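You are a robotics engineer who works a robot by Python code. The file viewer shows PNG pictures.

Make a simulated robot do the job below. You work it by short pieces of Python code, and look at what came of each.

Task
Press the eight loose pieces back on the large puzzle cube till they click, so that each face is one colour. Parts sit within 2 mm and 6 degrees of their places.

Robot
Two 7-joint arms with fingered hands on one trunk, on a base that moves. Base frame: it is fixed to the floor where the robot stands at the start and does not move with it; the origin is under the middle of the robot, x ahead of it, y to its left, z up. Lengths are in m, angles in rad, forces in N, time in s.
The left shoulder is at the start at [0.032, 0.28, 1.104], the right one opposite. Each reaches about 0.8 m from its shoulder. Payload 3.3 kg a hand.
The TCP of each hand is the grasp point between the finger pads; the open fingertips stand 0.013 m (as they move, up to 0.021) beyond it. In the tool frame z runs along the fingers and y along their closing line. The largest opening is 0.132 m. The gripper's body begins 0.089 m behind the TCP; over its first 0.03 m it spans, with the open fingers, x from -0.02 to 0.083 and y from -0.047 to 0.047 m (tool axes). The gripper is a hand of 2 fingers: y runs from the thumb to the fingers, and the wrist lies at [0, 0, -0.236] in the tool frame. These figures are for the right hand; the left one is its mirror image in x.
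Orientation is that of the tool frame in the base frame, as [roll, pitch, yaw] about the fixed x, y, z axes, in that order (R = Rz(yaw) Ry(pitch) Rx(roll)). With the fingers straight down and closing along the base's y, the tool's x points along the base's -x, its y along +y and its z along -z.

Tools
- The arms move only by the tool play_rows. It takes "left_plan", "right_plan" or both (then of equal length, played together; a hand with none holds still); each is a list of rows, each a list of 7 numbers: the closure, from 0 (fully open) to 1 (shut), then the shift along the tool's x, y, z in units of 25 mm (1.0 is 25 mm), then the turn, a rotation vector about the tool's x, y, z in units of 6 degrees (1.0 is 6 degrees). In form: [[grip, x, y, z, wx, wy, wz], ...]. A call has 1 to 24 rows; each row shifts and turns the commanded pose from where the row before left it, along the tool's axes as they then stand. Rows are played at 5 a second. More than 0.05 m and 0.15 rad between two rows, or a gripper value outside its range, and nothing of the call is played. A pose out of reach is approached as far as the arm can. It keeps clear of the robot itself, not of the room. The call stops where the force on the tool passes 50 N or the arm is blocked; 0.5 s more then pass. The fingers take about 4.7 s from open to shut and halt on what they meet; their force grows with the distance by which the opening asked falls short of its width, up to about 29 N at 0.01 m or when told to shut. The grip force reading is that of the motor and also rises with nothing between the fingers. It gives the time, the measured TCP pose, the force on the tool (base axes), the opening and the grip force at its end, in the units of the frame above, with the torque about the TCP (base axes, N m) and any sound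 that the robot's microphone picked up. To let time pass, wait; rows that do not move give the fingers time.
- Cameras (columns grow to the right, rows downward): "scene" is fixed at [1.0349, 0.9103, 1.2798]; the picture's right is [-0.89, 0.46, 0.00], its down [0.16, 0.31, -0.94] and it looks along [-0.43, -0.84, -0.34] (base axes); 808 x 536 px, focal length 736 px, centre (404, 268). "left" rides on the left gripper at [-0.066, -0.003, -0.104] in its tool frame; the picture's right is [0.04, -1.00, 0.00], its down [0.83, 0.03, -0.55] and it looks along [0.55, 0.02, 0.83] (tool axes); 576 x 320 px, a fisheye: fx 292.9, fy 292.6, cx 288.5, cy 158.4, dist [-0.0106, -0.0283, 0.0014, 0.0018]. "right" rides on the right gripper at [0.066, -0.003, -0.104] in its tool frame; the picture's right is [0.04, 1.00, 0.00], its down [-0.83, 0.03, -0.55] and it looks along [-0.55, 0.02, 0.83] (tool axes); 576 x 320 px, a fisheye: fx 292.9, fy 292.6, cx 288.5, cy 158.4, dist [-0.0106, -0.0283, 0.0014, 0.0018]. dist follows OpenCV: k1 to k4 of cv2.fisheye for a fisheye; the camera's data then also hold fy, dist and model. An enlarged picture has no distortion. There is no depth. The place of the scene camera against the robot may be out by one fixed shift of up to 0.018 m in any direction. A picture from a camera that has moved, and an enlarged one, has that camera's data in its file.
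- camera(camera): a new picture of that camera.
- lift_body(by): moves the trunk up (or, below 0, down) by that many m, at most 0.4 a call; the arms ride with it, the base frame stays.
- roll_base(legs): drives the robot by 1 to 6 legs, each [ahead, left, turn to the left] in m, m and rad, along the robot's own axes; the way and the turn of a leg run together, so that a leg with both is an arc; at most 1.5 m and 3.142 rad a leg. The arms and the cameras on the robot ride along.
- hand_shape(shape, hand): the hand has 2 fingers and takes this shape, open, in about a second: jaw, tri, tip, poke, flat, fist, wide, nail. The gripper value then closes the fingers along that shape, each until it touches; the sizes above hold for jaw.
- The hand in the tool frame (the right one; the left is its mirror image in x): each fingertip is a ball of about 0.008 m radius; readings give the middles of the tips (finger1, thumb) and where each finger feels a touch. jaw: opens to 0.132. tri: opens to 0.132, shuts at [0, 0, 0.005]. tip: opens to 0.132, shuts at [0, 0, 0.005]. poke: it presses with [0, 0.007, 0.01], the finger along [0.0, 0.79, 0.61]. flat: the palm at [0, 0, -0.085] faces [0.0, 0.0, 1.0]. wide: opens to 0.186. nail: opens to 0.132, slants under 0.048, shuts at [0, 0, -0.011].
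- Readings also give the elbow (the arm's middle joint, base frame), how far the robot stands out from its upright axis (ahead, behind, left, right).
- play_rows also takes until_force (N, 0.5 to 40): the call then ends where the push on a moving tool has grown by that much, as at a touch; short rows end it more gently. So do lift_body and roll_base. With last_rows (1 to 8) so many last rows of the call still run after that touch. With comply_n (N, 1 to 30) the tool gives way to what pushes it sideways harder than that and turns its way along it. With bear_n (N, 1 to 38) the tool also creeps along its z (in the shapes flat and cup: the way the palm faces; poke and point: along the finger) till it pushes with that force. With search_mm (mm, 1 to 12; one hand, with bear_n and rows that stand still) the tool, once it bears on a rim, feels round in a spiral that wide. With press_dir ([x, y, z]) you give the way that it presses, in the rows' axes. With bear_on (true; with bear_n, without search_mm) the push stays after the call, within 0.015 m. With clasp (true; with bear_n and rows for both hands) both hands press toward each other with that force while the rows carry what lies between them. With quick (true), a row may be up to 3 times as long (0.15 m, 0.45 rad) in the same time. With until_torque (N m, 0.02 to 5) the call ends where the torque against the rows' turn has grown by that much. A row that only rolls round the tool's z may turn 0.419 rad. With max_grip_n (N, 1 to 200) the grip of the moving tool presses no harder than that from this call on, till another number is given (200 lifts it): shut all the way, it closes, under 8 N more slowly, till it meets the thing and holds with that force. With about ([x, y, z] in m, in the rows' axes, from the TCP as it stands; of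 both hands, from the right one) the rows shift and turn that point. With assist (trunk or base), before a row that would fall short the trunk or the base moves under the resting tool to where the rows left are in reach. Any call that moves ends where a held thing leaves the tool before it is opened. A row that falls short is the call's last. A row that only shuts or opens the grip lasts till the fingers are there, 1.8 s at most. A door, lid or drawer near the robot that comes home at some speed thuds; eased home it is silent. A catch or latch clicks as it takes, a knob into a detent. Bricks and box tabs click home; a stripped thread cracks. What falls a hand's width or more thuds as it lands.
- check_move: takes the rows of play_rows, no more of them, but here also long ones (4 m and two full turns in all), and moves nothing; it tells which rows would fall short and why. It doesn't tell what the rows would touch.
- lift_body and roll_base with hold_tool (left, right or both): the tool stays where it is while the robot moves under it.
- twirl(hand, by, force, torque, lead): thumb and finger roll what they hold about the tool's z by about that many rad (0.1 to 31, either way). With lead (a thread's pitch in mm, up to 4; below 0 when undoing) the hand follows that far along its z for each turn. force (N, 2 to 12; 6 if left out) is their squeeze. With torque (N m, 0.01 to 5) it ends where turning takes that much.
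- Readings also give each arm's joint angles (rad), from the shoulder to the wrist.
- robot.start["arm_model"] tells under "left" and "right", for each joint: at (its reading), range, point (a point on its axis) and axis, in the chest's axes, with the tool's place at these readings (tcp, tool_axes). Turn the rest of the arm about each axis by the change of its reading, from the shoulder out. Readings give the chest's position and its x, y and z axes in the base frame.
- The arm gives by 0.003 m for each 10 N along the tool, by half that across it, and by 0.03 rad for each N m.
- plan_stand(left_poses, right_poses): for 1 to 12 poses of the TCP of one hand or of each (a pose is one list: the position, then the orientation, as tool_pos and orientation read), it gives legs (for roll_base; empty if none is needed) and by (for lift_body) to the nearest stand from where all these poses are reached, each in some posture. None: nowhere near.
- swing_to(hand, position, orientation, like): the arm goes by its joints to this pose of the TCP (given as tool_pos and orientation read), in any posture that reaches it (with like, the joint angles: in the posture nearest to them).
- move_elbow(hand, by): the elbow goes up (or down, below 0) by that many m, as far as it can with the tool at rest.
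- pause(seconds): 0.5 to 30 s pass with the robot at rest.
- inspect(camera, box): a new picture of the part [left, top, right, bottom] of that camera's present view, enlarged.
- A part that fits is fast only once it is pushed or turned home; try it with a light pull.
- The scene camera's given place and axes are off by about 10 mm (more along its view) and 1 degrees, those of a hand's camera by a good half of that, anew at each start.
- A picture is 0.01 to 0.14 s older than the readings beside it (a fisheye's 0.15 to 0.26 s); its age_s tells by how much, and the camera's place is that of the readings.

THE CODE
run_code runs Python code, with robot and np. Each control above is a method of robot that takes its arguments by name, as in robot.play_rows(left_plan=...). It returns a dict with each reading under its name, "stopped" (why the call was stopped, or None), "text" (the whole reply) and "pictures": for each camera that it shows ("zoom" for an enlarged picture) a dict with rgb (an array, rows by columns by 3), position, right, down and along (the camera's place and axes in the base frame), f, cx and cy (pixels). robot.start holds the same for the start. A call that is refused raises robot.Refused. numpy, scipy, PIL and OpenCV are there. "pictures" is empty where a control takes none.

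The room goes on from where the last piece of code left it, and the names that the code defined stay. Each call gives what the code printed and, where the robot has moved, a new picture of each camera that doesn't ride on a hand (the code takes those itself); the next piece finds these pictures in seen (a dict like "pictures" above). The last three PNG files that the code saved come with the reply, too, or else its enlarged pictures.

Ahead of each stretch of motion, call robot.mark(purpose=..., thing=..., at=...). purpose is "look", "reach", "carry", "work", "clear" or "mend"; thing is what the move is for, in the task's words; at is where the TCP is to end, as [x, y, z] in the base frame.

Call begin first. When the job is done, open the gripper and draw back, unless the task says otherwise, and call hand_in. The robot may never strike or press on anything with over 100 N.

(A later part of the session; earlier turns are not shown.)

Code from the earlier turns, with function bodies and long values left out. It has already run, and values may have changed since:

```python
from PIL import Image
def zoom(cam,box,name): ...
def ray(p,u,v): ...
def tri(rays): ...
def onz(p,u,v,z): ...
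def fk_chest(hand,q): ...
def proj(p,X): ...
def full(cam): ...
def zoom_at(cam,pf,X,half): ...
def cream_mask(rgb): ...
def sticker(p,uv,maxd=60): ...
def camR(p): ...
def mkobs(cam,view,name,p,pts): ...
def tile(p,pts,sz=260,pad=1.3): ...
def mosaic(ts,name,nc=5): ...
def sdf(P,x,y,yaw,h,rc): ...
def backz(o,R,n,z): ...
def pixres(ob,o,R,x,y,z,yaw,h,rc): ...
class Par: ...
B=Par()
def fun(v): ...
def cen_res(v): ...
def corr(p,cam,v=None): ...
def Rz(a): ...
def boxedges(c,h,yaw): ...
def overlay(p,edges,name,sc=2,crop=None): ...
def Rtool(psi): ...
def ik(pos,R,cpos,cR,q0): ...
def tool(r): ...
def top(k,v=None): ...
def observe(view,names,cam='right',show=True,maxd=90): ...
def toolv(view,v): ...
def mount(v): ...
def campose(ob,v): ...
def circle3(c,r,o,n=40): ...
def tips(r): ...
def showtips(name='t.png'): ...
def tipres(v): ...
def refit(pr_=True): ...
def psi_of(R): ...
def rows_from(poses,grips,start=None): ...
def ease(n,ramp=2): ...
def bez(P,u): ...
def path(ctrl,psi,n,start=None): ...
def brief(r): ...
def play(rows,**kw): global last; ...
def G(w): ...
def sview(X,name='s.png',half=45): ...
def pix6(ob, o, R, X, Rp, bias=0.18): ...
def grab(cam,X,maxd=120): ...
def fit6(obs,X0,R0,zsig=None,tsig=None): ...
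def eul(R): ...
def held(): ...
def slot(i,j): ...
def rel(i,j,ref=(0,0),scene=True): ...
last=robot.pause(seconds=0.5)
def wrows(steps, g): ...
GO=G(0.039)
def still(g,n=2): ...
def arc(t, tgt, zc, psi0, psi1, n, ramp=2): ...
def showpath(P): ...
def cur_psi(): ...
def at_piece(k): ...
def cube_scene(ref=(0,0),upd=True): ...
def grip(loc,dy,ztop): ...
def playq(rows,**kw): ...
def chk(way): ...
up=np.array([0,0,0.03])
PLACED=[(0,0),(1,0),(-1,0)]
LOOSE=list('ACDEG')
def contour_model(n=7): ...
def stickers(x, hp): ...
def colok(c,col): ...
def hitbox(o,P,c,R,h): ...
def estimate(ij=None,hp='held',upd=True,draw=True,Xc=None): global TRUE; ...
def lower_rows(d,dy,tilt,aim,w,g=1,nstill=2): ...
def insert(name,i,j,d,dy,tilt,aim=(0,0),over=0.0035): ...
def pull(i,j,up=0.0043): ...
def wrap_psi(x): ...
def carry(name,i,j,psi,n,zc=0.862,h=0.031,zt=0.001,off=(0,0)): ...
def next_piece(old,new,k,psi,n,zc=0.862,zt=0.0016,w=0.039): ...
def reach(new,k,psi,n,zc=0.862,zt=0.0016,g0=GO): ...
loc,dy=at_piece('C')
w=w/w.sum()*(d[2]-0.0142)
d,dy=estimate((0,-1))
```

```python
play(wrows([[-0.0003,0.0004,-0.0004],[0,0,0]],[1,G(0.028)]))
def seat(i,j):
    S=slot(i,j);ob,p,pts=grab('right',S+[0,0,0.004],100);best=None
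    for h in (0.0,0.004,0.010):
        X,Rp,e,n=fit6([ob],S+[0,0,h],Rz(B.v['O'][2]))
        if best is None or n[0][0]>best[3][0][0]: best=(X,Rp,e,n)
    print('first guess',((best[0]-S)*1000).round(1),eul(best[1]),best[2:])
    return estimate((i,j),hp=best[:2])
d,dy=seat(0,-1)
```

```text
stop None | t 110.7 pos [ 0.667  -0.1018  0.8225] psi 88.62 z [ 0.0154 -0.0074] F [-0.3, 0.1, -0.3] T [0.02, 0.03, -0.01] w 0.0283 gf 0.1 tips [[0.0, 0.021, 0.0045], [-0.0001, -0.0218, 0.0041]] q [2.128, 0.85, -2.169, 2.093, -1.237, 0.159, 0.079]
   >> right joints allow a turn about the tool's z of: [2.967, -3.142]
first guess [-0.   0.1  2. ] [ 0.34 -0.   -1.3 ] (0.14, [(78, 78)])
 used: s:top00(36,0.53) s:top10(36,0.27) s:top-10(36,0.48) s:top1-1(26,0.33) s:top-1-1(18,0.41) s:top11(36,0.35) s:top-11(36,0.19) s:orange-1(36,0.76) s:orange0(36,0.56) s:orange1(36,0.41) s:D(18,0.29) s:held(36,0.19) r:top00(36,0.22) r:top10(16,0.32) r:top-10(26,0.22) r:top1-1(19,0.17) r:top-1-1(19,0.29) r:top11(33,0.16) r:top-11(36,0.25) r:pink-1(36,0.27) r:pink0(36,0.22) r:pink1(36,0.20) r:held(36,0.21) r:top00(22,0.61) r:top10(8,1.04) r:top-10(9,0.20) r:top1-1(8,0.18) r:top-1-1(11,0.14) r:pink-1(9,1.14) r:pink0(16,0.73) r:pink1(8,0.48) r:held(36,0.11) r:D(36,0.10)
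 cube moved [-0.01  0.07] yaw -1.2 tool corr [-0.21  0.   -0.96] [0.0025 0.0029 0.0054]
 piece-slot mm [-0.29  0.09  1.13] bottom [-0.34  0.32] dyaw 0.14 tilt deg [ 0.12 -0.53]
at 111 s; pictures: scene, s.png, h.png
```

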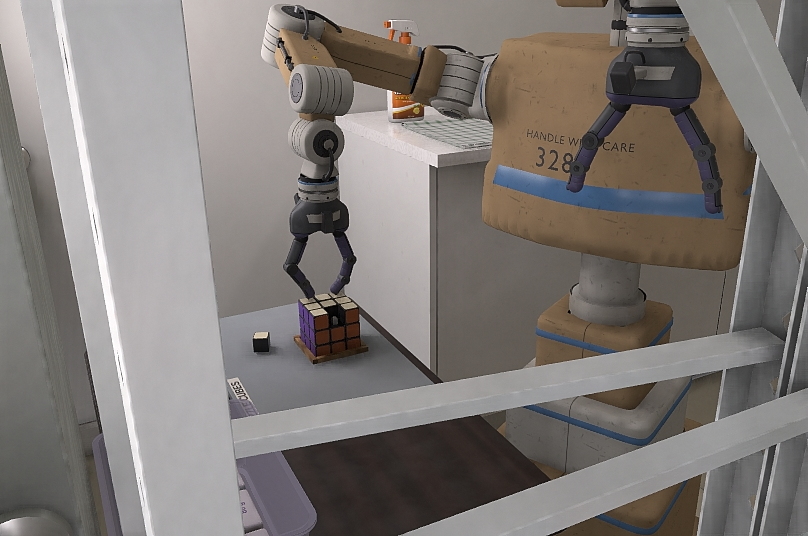

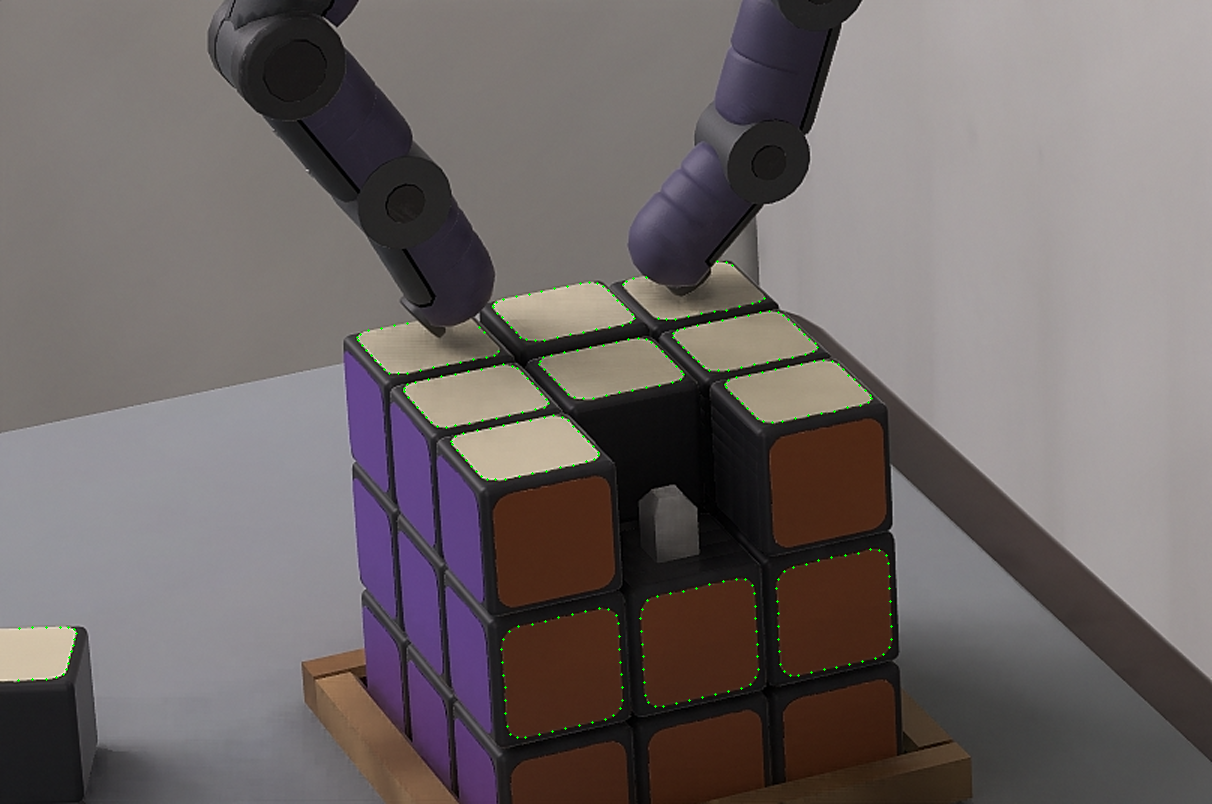

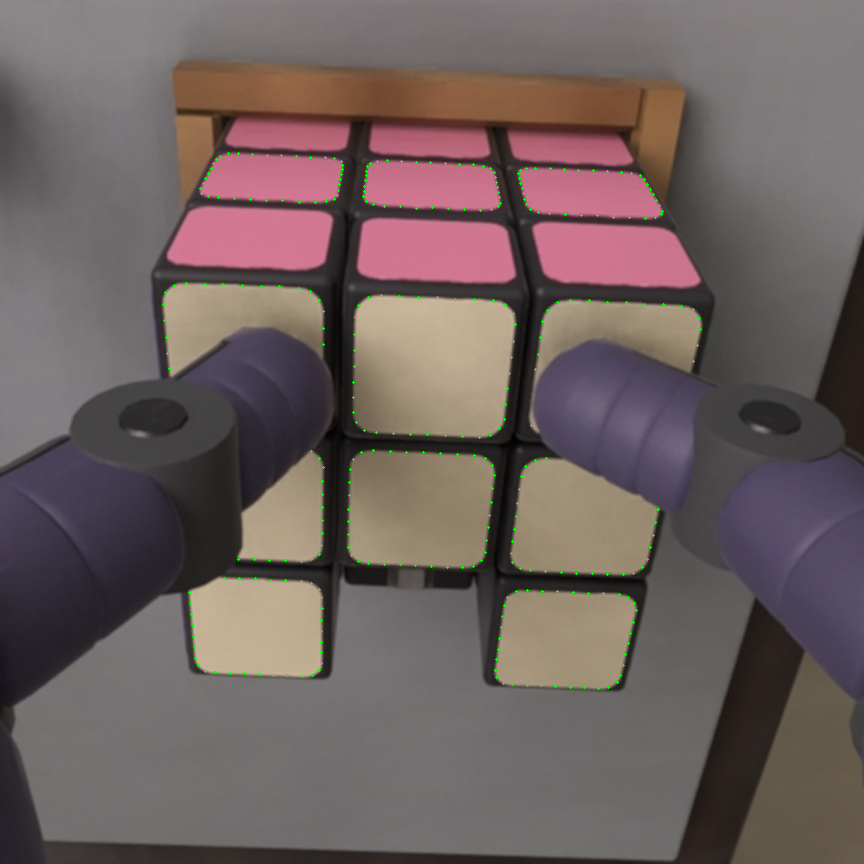

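```python
def press(name,i,j,dxy=(0,0)):
    robot.mark(purpose="work",thing=name,at=(slot(i,j)+[0,0,0.014]).tolist())
    g=G(0.001)
    play(wrows([[dxy[0],dxy[1],0.003],[0,0,0]],[G(0.028),g]))
    play(wrows([[0,0,-0.0015]]*2+[[0,0,-0.0009]]*7+[[0,0,0]]*2,g),until_force=8)
press("the pink edge piece",0,-1)
sview(top('O'));Image.fromarray(zoom_at('right',corr(full('right'),'right'),slot(0,-1),80)['rgb']).save('h.png')
```

```text
stop None | t 112.6 pos [ 0.6666 -0.1026  0.8245] psi 88.62 z [ 0.0154 -0.0074] F [0.5, 0.0, -0.4] T [0.0, -0.02, 0.03] w 0.0 gf 2.6 tips [[-0.0003, 0.0072, 0.0052], [0.0, -0.0057, 0.0051]] q [2.136, 0.852, -2.168, 2.093, -1.244, 0.168, 0.077]
   >> right joints allow a turn about the tool's z of: [2.967, -3.142]
stop stopped in row 10 (right hand): the force on the tool changed by as much as was asked; the commanded pose now lies on the row's line, as far along as the tool got | t 115.1 pos [ 0.666  -0.1019  0.821 ] psi 88.62 z [ 0.0154 -0.0074] F [-0.8, 0.8, 2.2] T [0.01, -0.01, -0.01] w 0.0 gf 16.6 tips [[0.0005, 0.0057, 0.0047], [-0.0004, -0.0043, 0.0038]] q [2.121, 0.852, -2.168, 2.089, -1.237, 0.154, 0.075]
   >> right joints allow a turn about the tool's z of: [2.967, -3.142]
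   >> heard: snap
   >> stopped in row 10 (right hand): the force on the tool changed by as much as was asked; the commanded pose now lies on the row's line, as far along as the tool got
at 115 s; pictures: scene, s.png, h.png
```

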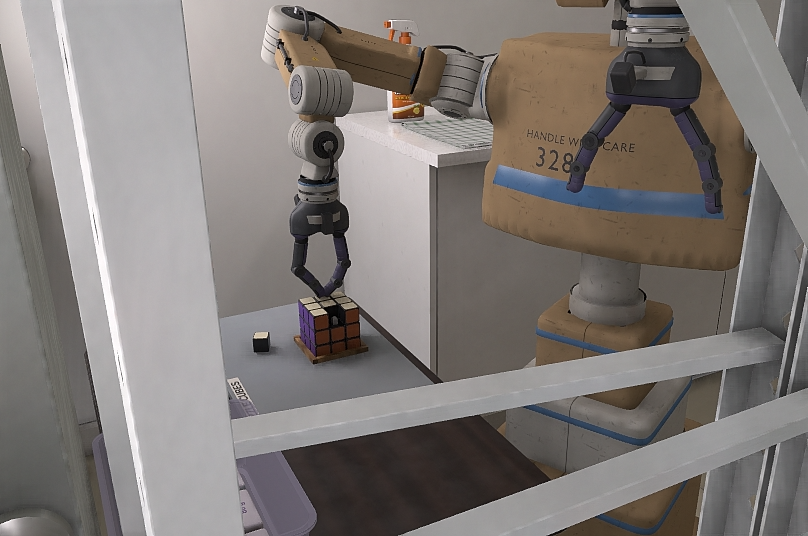

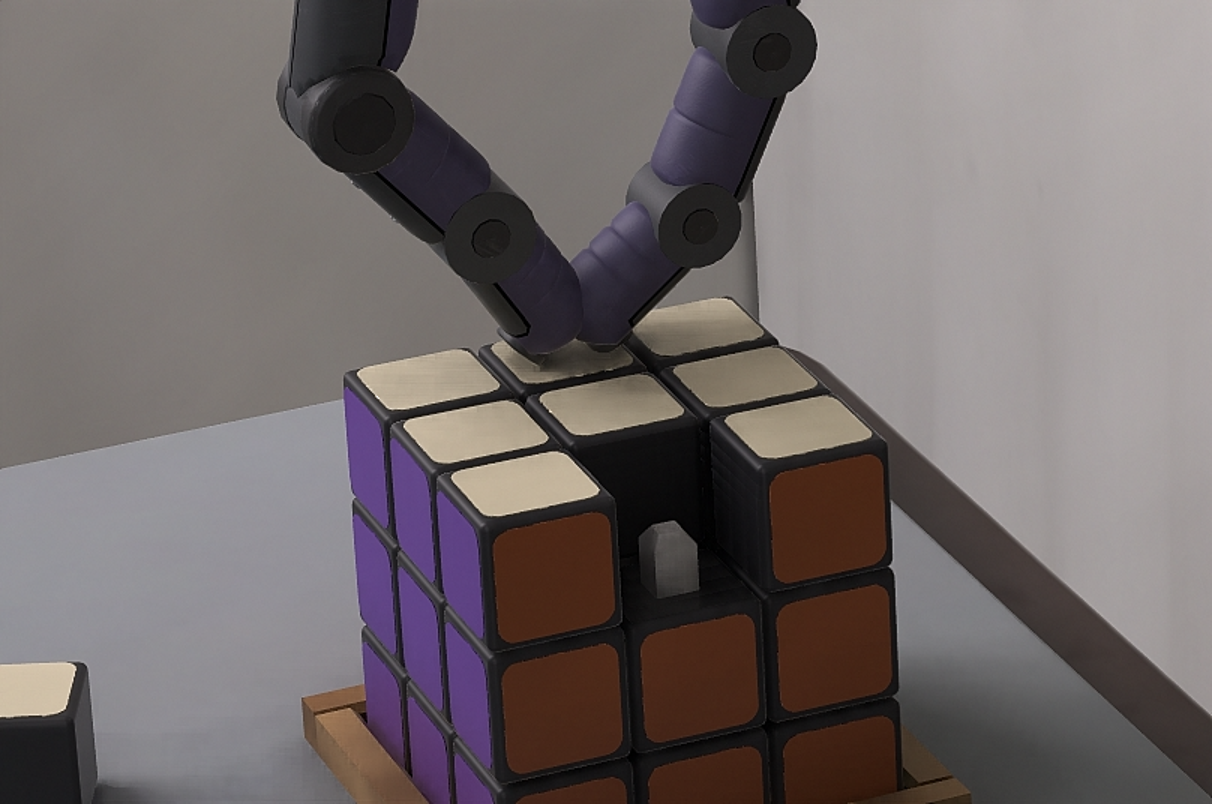

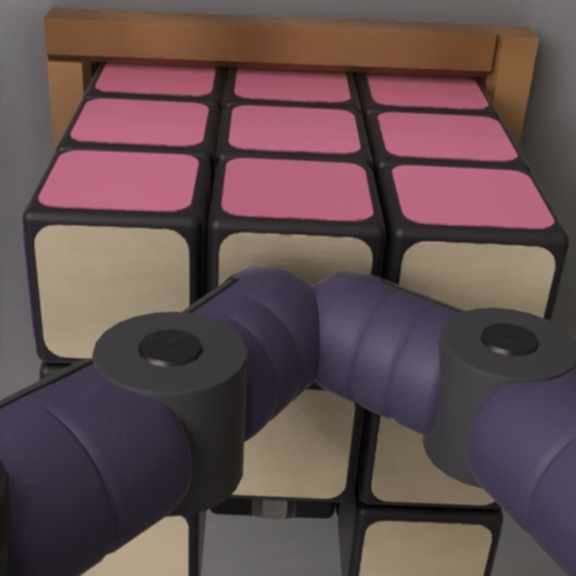

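```python
t,R=tool(last);Pp=[(top('D'),Rtool(np.radians(66)))]+[(top('D')+(slot(0,1)+up-top('D'))*u,Rtool(np.radians(66+204*u))) for u in np.linspace(0.1,1,10)]+[(slot(0,1)+[0,0,0.01],Rtool(np.radians(270)))]
txt=robot.check_move(right_plan=rows_from(Pp,GO))['text'];print(txt);assert txt.startswith('every row')
PLACED.append((0,-1))
tgt=top('D')+[0,0,0.002];P=arc(t,tgt,0.862,cur_psi(),B.v['D'][2]+np.pi/2,12);showpath(P)
robot.mark(purpose="reach",thing="the orange edge piece",at=tgt.tolist())
play(rows_from(P,[G(0.001)]+[GO]*11)+still(GO))
loc,dy=at_piece('D');estimate(hp=None)
Image.fromarray(zoom_at('right',corr(full('right'),'right'),top('D'),100)['rgb']).save('h.png')
```

```text
every row is in reach
right fingertips at the last pose, as now bent (base frame): [[0.675, -0.051, 0.81], [0.665, -0.051, 0.811]]
[[ 0.666  0.668  0.682  0.701  0.72   0.739  0.755  0.763  0.766  0.767  0.767  0.767]
 [-0.102 -0.102 -0.105 -0.108 -0.111 -0.114 -0.117 -0.118 -0.118 -0.119 -0.119 -0.119]
 [ 0.828  0.842  0.855  0.858  0.857  0.852  0.84   0.821  0.801  0.78   0.766  0.759]
 [88.619 88.197 84.623 80.488 76.502 72.6   69.101 66.94  66.095 65.966 65.966 65.966]]
stop None | t 117.9 pos [ 0.7667 -0.1182  0.7573] psi 66.04 z [-0.0027 -0.0021] F [-0.4, -0.3, -0.5] T [0.03, -0.01, 0.02] w 0.0378 gf 0.1 tips [[0.0005, 0.0273, 0.0061], [0.0005, -0.0273, 0.0057]] q [1.854, 0.775, -2.164, 1.484, -1.152, 0.192, 0.003]
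   >> right_mean force: [-0.15, 0.02, 0.11]
   >> right joints allow a turn about the tool's z of: [3.142, -3.142]
D in tool [0.54 0.45 0.35] dyaw 0.01 vs model [-0.86  0.08  0.06] 0.18 [(80, 80)]
 used: s:top00(36,0.67) s:top10(36,0.32) s:top-10(36,0.46) s:top1-1(36,0.31) s:top-1-1(35,0.12) s:top11(36,0.33) s:top-11(36,0.25) s:top0-1(36,0.36) s:orange-1(36,0.74) s:orange0(36,0.60) s:orange1(36,0.47) s:D(13,0.24) r:top00(36,0.46) r:top10(36,0.26) r:top-10(36,0.54) r:top1-1(36,0.43) r:top-1-1(31,0.26) r:top11(36,0.35) r:top-11(36,0.24) r:top0-1(36,0.31) r:pink-1(15,0.22) r:pink0(36,0.49) r:pink1(36,0.49) r:D(36,0.33) r:D(36,0.28)
 cube moved [-0.04  0.03] yaw -1.3 tool corr [ 0.9   0.06 -0.29] [ 0.0006 -0.0017  0.0026]
at 118 s; pictures: scene, s.png, h.png
```

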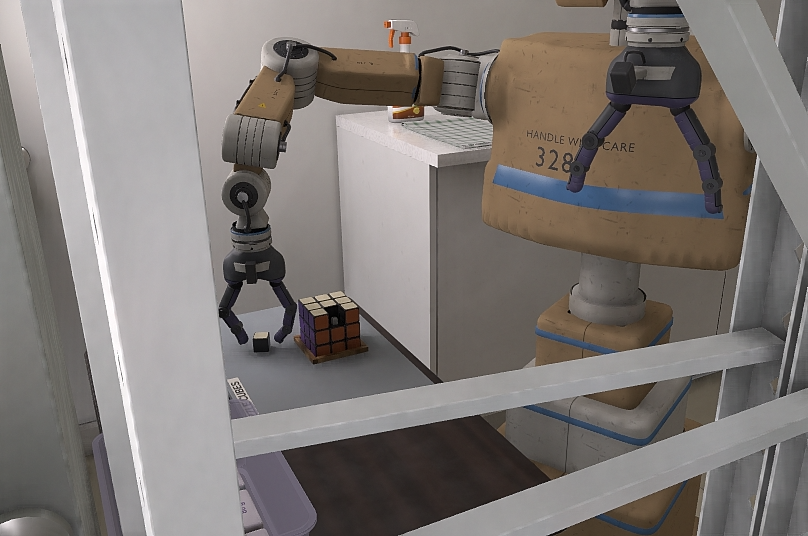

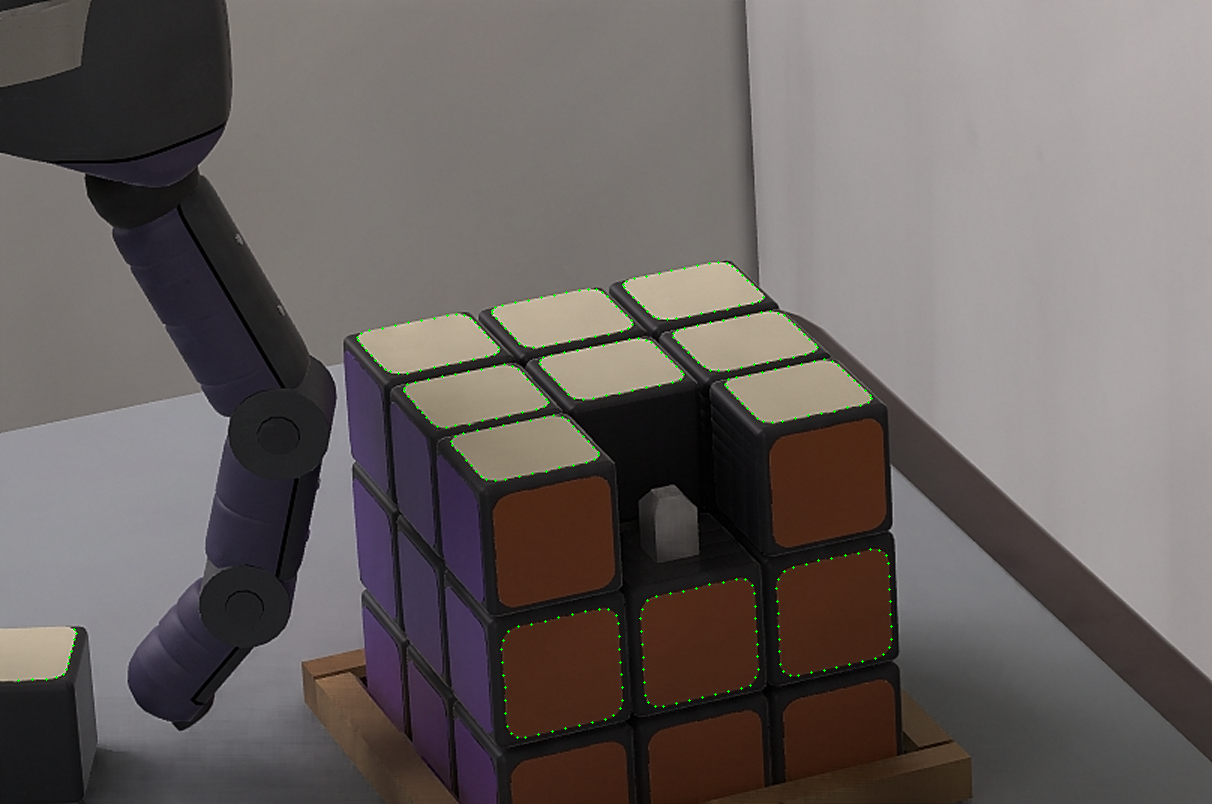

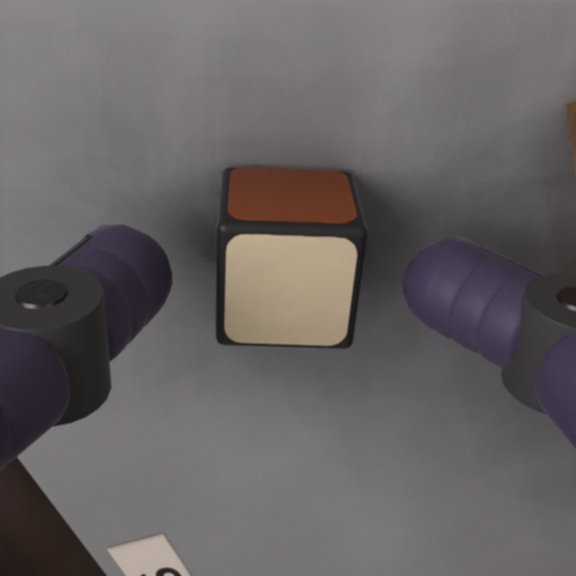

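```python
P=arc(tool(last)[0],slot(0,1)+[0,0,0.0303],0.870,cur_psi(),B.v['O'][2]+1.5*np.pi,22);showpath(P)
assert all(p[0][2]>0.845 or p[0][0]>0.75 for p in P[:-2])
grip(loc,dy,0.0023);LOOSE.remove('D')
carry("the orange edge piece",0,1,B.v['O'][2]+1.5*np.pi,22,zc=0.870,h=0.029,zt=0.0013)
d,dy=estimate((0,1))
```

```text
[[  0.767   0.767   0.766   0.764   0.76    0.755   0.749   0.744   0.737   0.731   0.725   0.718   0.712   0.705   0.699   0.693   0.687   0.681   0.676
    0.671   0.669   0.668]
 [ -0.118  -0.118  -0.118  -0.116  -0.114  -0.11   -0.106  -0.102  -0.098  -0.094  -0.09   -0.085  -0.081  -0.076  -0.072  -0.068  -0.064  -0.06   -0.056
   -0.053  -0.051  -0.051]
 [  0.765   0.78    0.802   0.822   0.836   0.846   0.852   0.857   0.86    0.862   0.864   0.865   0.866   0.866   0.866   0.866   0.865   0.863   0.86
    0.855   0.845   0.837]
 [ 66.038  66.038  67.081  72.914  82.556  93.788 105.58  117.577 129.652 141.757 153.874 165.999 178.133 190.281 202.45  214.646 226.878 239.146 251.429
  263.508 268.704 268.704]]
stop None | t 119.1 pos [ 0.7656 -0.1194  0.7592] psi 66.04 z [-0.0019 -0.0003] F [0.4, 0.4, -0.5] T [0.03, 0.03, -0.03] w 0.0208 gf 16.0 tips [[-0.0003, 0.0182, 0.0056], [0.0005, -0.0167, 0.0041]] q [1.861, 0.78, -2.162, 1.494, -1.157, 0.19, 0.007]
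   >> right_mean force: [0.18, -0.01, 0.15]
   >> right_touch: [[-0.0004, 0.0129, 0.0047], [0.0003, -0.0125, 0.0039]]
   >> right joints allow a turn about the tool's z of: [3.142, -3.142]
every row is in reach [1.     0.3084 0.2759 0.893  0.0152 0.0095 2.0411]
refused: row 5 steps farther than a row can; nothing moved
stop None | t 124.0 pos [ 0.6692 -0.0497  0.8375] psi 268.46 z [ 0.0026 -0.0001] F [-0.4, 0.4, 0.4] T [0.0, 0.03, 0.01] w 0.0209 gf 15.5 tips [[-0.0003, 0.0182, 0.0056], [0.0005, -0.0167, 0.0041]] q [2.215, 0.632, -2.285, 2.0, -1.075, 0.279, -2.962]
   >> right_mean force: [0.37, 0.46, -0.69]
   >> right_touch: [[-0.0001, 0.0133, 0.0051], [-0.0006, -0.0107, 0.004]]
   >> right joints allow a turn about the tool's z of: [5.934, 0.0]
held: tool [-0.66  1.24  0.54] rel rot [-1.78 -0.08 -0.08] world [ 0.6704 -0.0504  0.837 ] [ -1.63  -0.08 -91.62] 0.17 [(73, 81)]
 used: s:top00(6,0.69) s:top10(36,0.56) s:top-10(16,0.70) s:top1-1(36,0.22) s:top11(36,0.12) s:top-11(27,0.26) s:top0-1(4,0.14) s:orange-1(36,0.50) s:orange0(36,0.35) s:orange1(36,0.19) s:held(30,0.34) r:top10(7,0.14) r:top-10(5,0.08) r:top1-1(36,0.12) r:top-1-1(24,0.05) r:top11(17,0.28) r:top-11(24,0.26) r:top0-1(36,0.37) r:orange-1(29,0.09) r:orange0(36,0.12) r:orange1(36,0.14) r:held(33,0.35) r:top10(6,0.07) r:top-10(5,0.53) r:top1-1(20,0.45) r:top-1-1(11,0.63) r:top11(5,0.45) r:top0-1(23,0.13) r:held(34,0.21)
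 cube moved [-0.04 -0.21] yaw -1.27 tool corr [-0.85 -1.04 -0.4 ] [-0.0062 -0.      0.0041]
 piece-slot mm [ 1.19 -0.33 29.51] bottom [ 0.63 -0.61] dyaw -0.01 tilt deg [1.32 0.66]
at 124 s; pictures: scene, s.png, h.png
```

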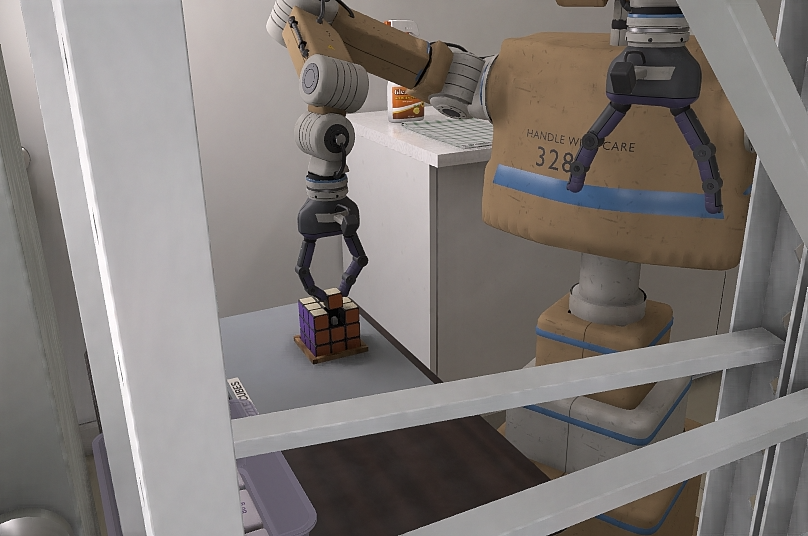

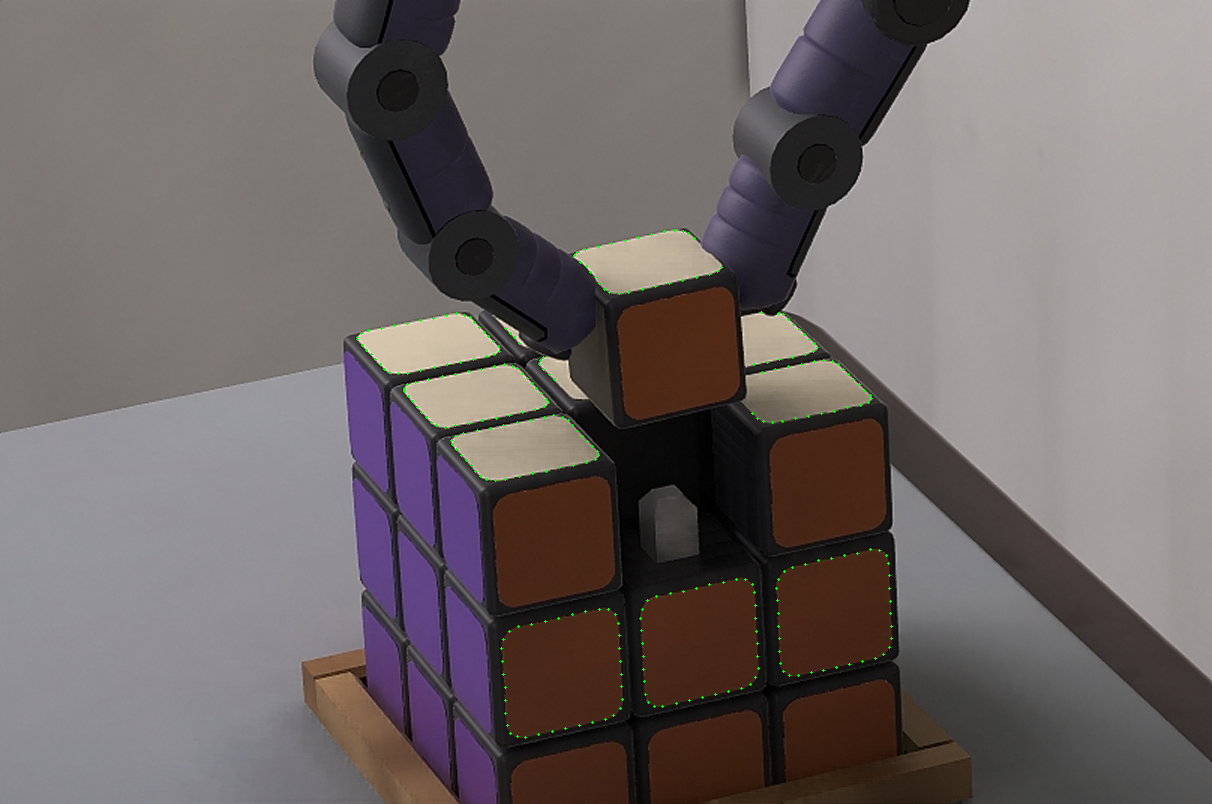

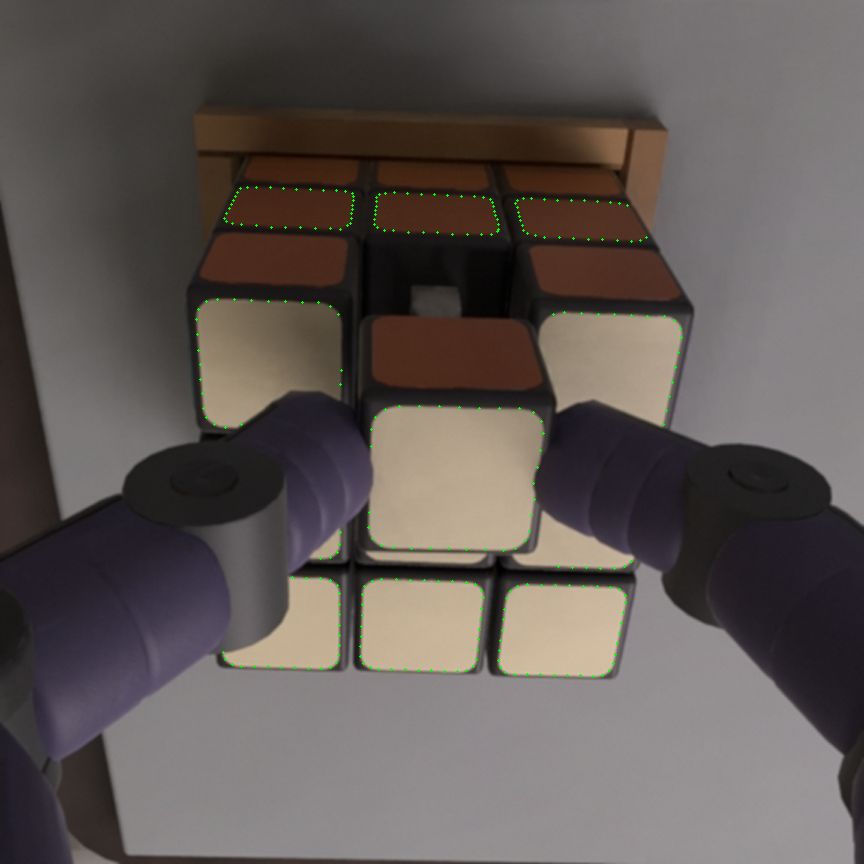

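```python
w=np.array([1,1.5,1.5,2,2.5,2.5,2.2,1.5]);w=w/w.sum()*(d[2]-0.0145)
play(lower_rows(d,dy,(1.35,0.5),(0,0.0002),w),until_force=4)
d,dy=estimate((0,1))
```

```text
stop None | t 126.2 pos [ 0.6674 -0.0513  0.8224] psi 268.91 z [0.0237 0.0066] F [0.0, -0.5, 0.9] T [-0.03, -0.01, -0.02] w 0.0209 gf 16.0 tips [[-0.0003, 0.0182, 0.0056], [0.0005, -0.0167, 0.0041]] q [2.18, 0.639, -2.29, 2.03, -1.052, 0.206, -2.946]
   >> right_mean force: [0.05, -0.03, -0.43]
   >> right_touch: [[0.0001, 0.0133, 0.0044], [0.0009, -0.0116, 0.0041]]
   >> right joints allow a turn about the tool's z of: [5.934, 0.0]
held: tool [-0.67  1.26  0.52] rel rot [-1.65  0.33 -0.17] world [ 0.6687 -0.052   0.8219] [ -0.3    0.73 -91.24] 0.17 [(72, 81)]
 used: s:top10(22,0.69) s:top1-1(19,0.24) s:top-1-1(17,0.36) s:top11(24,0.16) s:top-11(16,0.52) s:top0-1(11,0.69) s:orange-1(36,0.34) s:orange0(36,0.28) s:orange1(36,0.19) s:held(21,0.22) r:top00(19,0.17) r:top10(18,0.26) r:top-10(11,0.13) r:top1-1(36,0.19) r:top-1-1(31,0.21) r:top11(14,0.09) r:top-11(10,0.09) r:top0-1(36,0.25) r:orange-1(29,0.17) r:orange0(36,0.11) r:orange1(36,0.11) r:held(33,0.30) r:top00(19,0.35) r:top10(12,0.19) r:top-10(11,0.71) r:top1-1(7,1.35) r:top-1-1(5,1.56) r:top0-1(10,0.13) r:held(33,0.11)
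 cube moved [-0.03 -0.1 ] yaw -1.21 tool corr [-0.84  0.42 -0.29] [-0.0023 -0.0007  0.0039]
 piece-slot mm [-0.51 -0.22 14.86] bottom [-0.62  0.03] dyaw 0.15 tilt deg [ 0.26 -0.59]
at 126 s; pictures: scene, s.png, h.png
```

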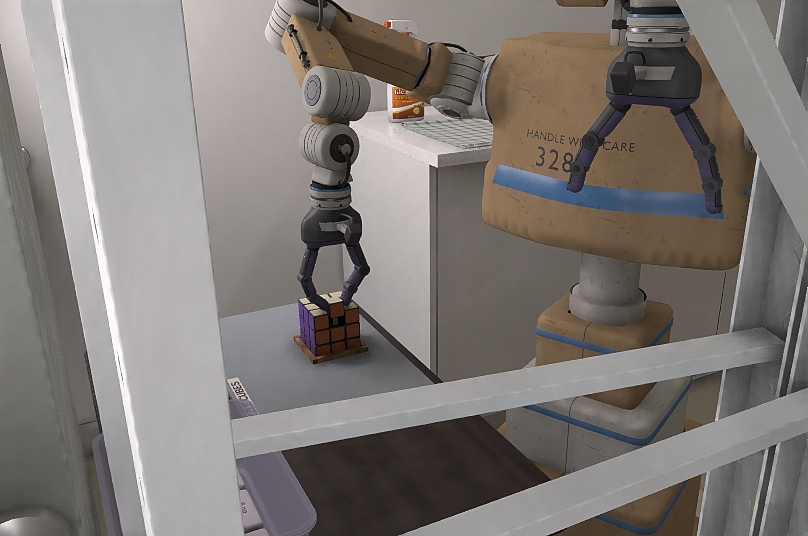

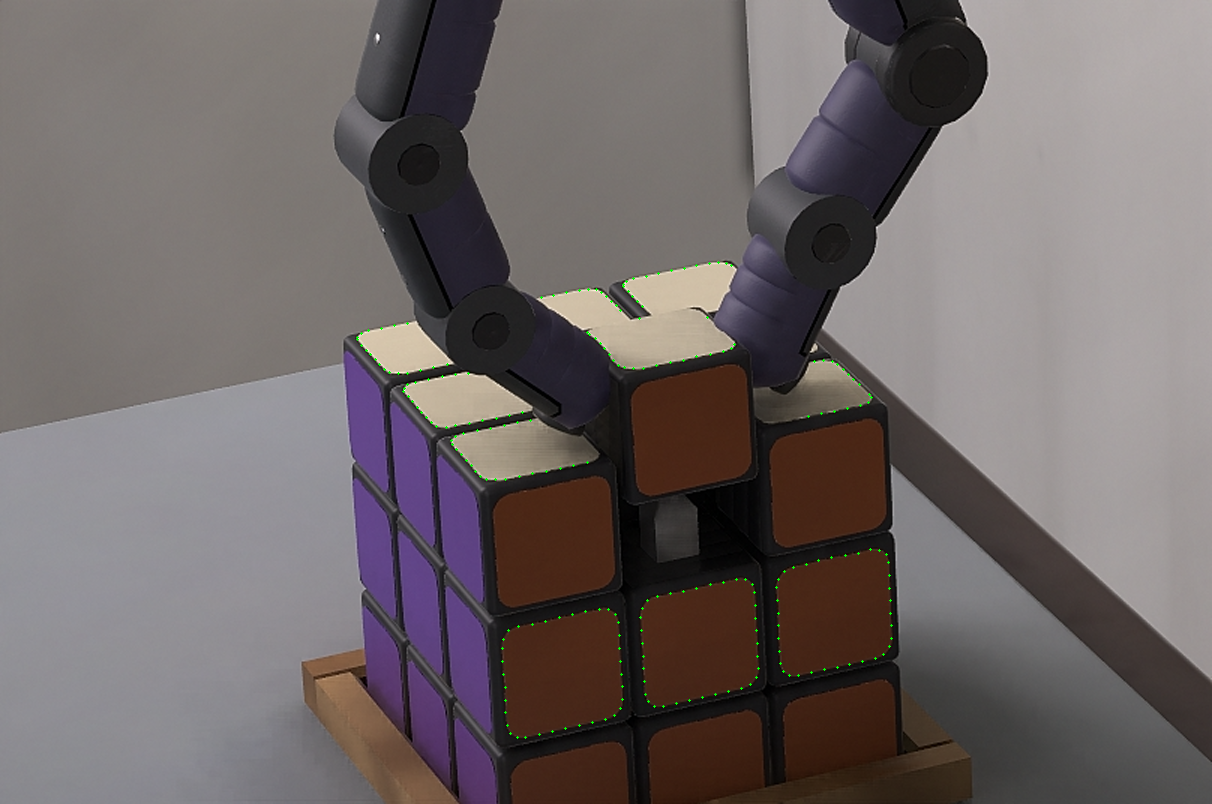

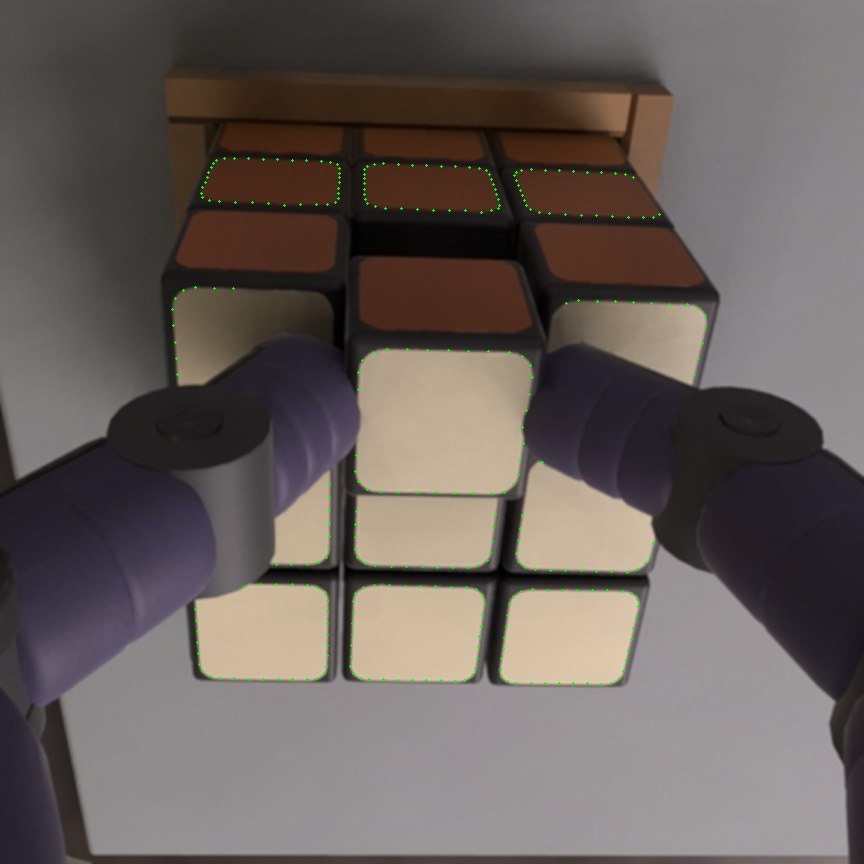

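```python
play(wrows([[0.0005,0.0,-0.0003],[0,0,0]],[1,G(0.028)]))
d,dy=seat(0,1)
```

```text
stop None | t 127.5 pos [ 0.6678 -0.0509  0.8219] psi 269.03 z [0.0237 0.0066] F [-0.2, 1.3, -0.7] T [-0.04, -0.02, 0.01] w 0.0282 gf 0.1 tips [[-0.0005, 0.0221, 0.0057], [0.0003, -0.0215, 0.0047]] q [2.178, 0.637, -2.29, 2.028, -1.051, 0.206, -2.948]
   >> right joints allow a turn about the tool's z of: [5.934, 0.0]
first guess [ 1.1 -0.7  1.2] [-0.13  0.14 -1.37] (0.15, [(77, 77)])
 used: s:top00(13,0.71) s:top10(19,0.48) s:top-10(16,0.64) s:top1-1(17,0.19) s:top-1-1(30,0.17) s:top11(25,0.20) s:top-11(27,0.20) s:top0-1(21,0.61) s:orange-1(36,0.49) s:orange0(36,0.45) s:orange1(36,0.28) s:held(30,0.20) r:top00(30,0.37) r:top10(26,0.39) r:top-10(16,0.16) r:top1-1(36,0.18) r:top-1-1(35,0.14) r:top11(16,0.35) r:top-11(19,0.14) r:top0-1(36,0.31) r:orange-1(29,0.10) r:orange0(36,0.13) r:orange1(36,0.09) r:held(36,0.33) r:top00(17,0.15) r:top10(9,0.28) r:top-10(8,0.71) r:top11(5,0.48) r:top-11(8,0.84) r:orange-1(10,0.33) r:orange0(16,0.07) r:orange1(8,0.30) r:held(36,0.12)
 cube moved [0.04 0.13] yaw -1.26 tool corr [-0.89  0.44 -0.33] [-0.0026 -0.0017  0.0016]
 piece-slot mm [ 0.15 -0.32  0.98] bottom [ 0.2  -0.48] dyaw -0.07 tilt deg [-0.11  0.38]
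at 127 s; pictures: scene, s.png, h.png
```

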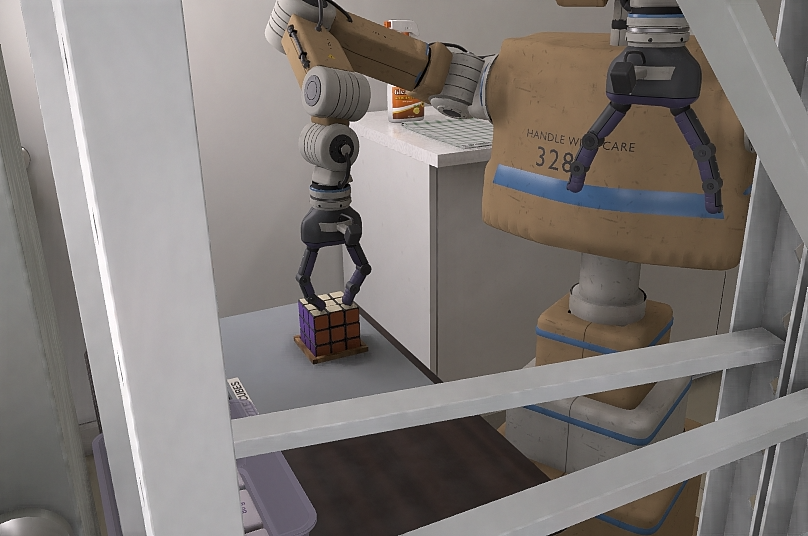

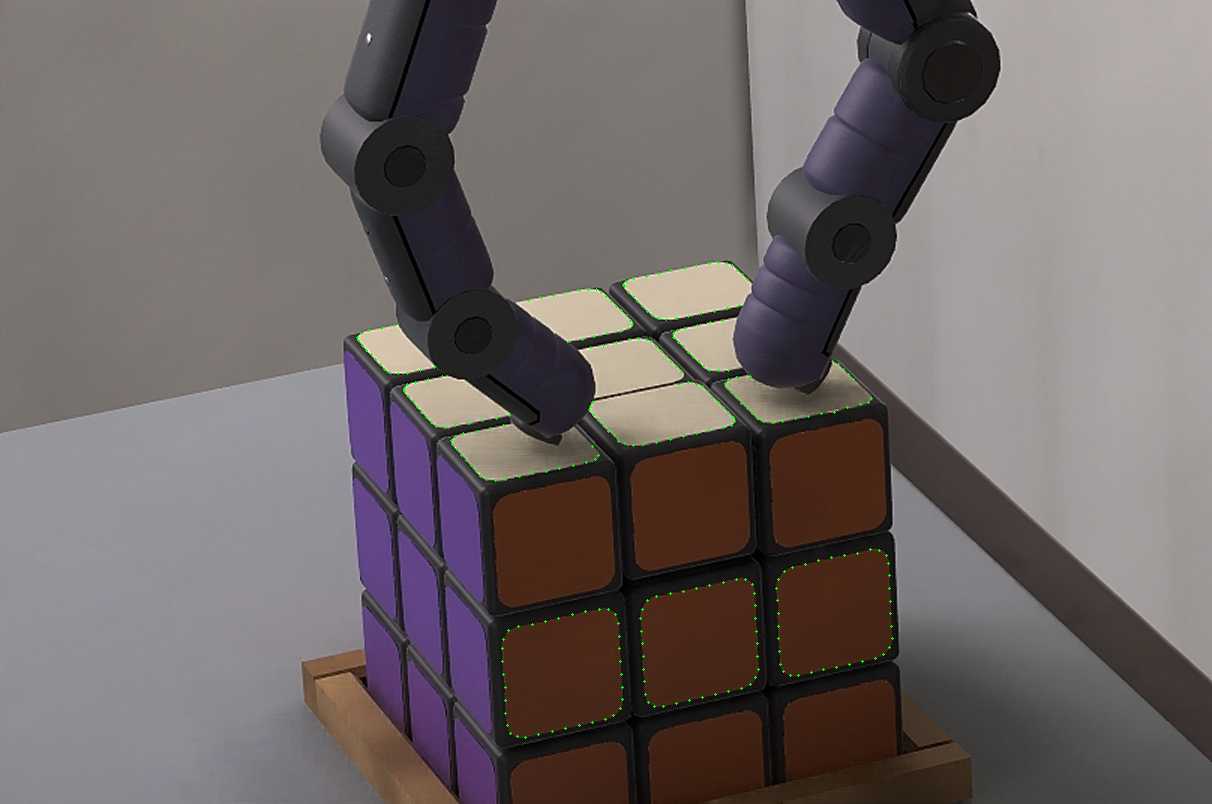

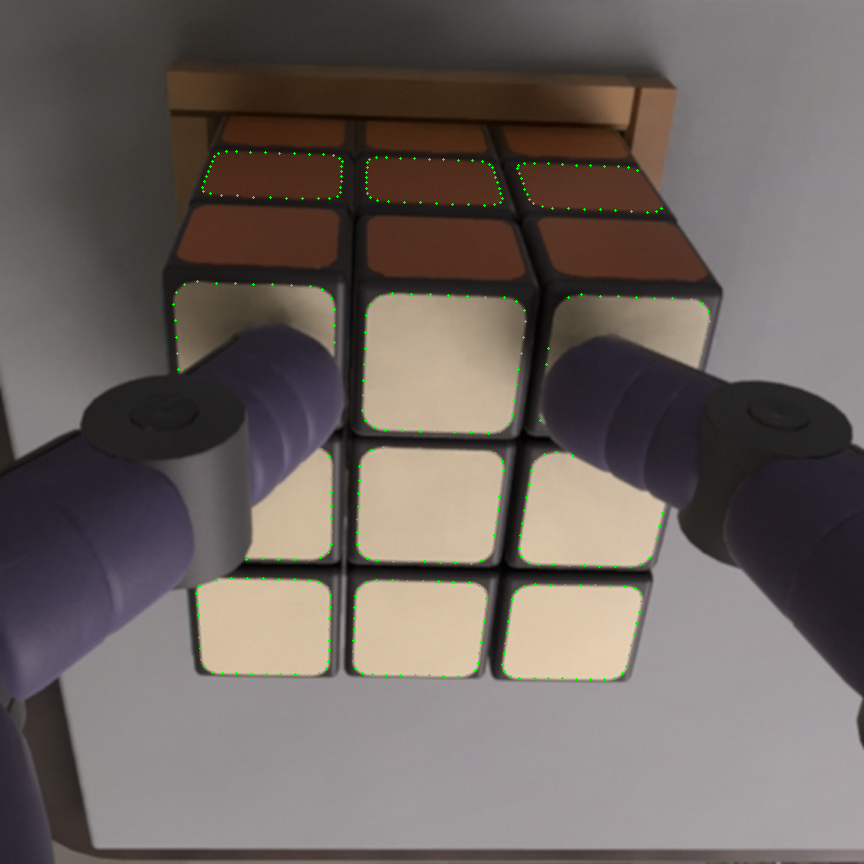

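```python
press("the orange edge piece",0,1)
sview(top('O'));
```

```text
stop None | t 129.3 pos [ 0.6669 -0.0508  0.8248] psi 269.03 z [0.0237 0.0066] F [0.1, -0.3, -0.4] T [-0.02, -0.03, 0.03] w 0.0 gf 6.8 tips [[0.0001, 0.0045, 0.0046], [-0.0002, -0.0056, 0.0033]] q [2.187, 0.639, -2.286, 2.028, -1.058, 0.215, -2.948]
   >> right joints allow a turn about the tool's z of: [5.934, 0.0]
stop stopped in row 10 (right hand): the force on the tool changed by as much as was asked; the commanded pose now lies on the row's line, as far along as the tool got | t 131.7 pos [ 0.6679 -0.0503  0.8184] psi 269.03 z [0.0217 0.0066] F [0.8, 0.0, 1.5] T [0.01, 0.01, 0.01] w 0.0009 gf 16.1 tips [[0.0001, 0.0045, 0.0046], [0.0002, -0.0059, 0.0024]] q [2.169, 0.639, -2.29, 2.025, -1.051, 0.199, -2.951]
   >> right joints allow a turn about the tool's z of: [5.934, 0.0]
   >> heard: snap
   >> stopped in row 10 (right hand): the force on the tool changed by as much as was asked; the commanded pose now lies on the row's line, as far along as the tool got
at 132 s; pictures: scene, s.png
```

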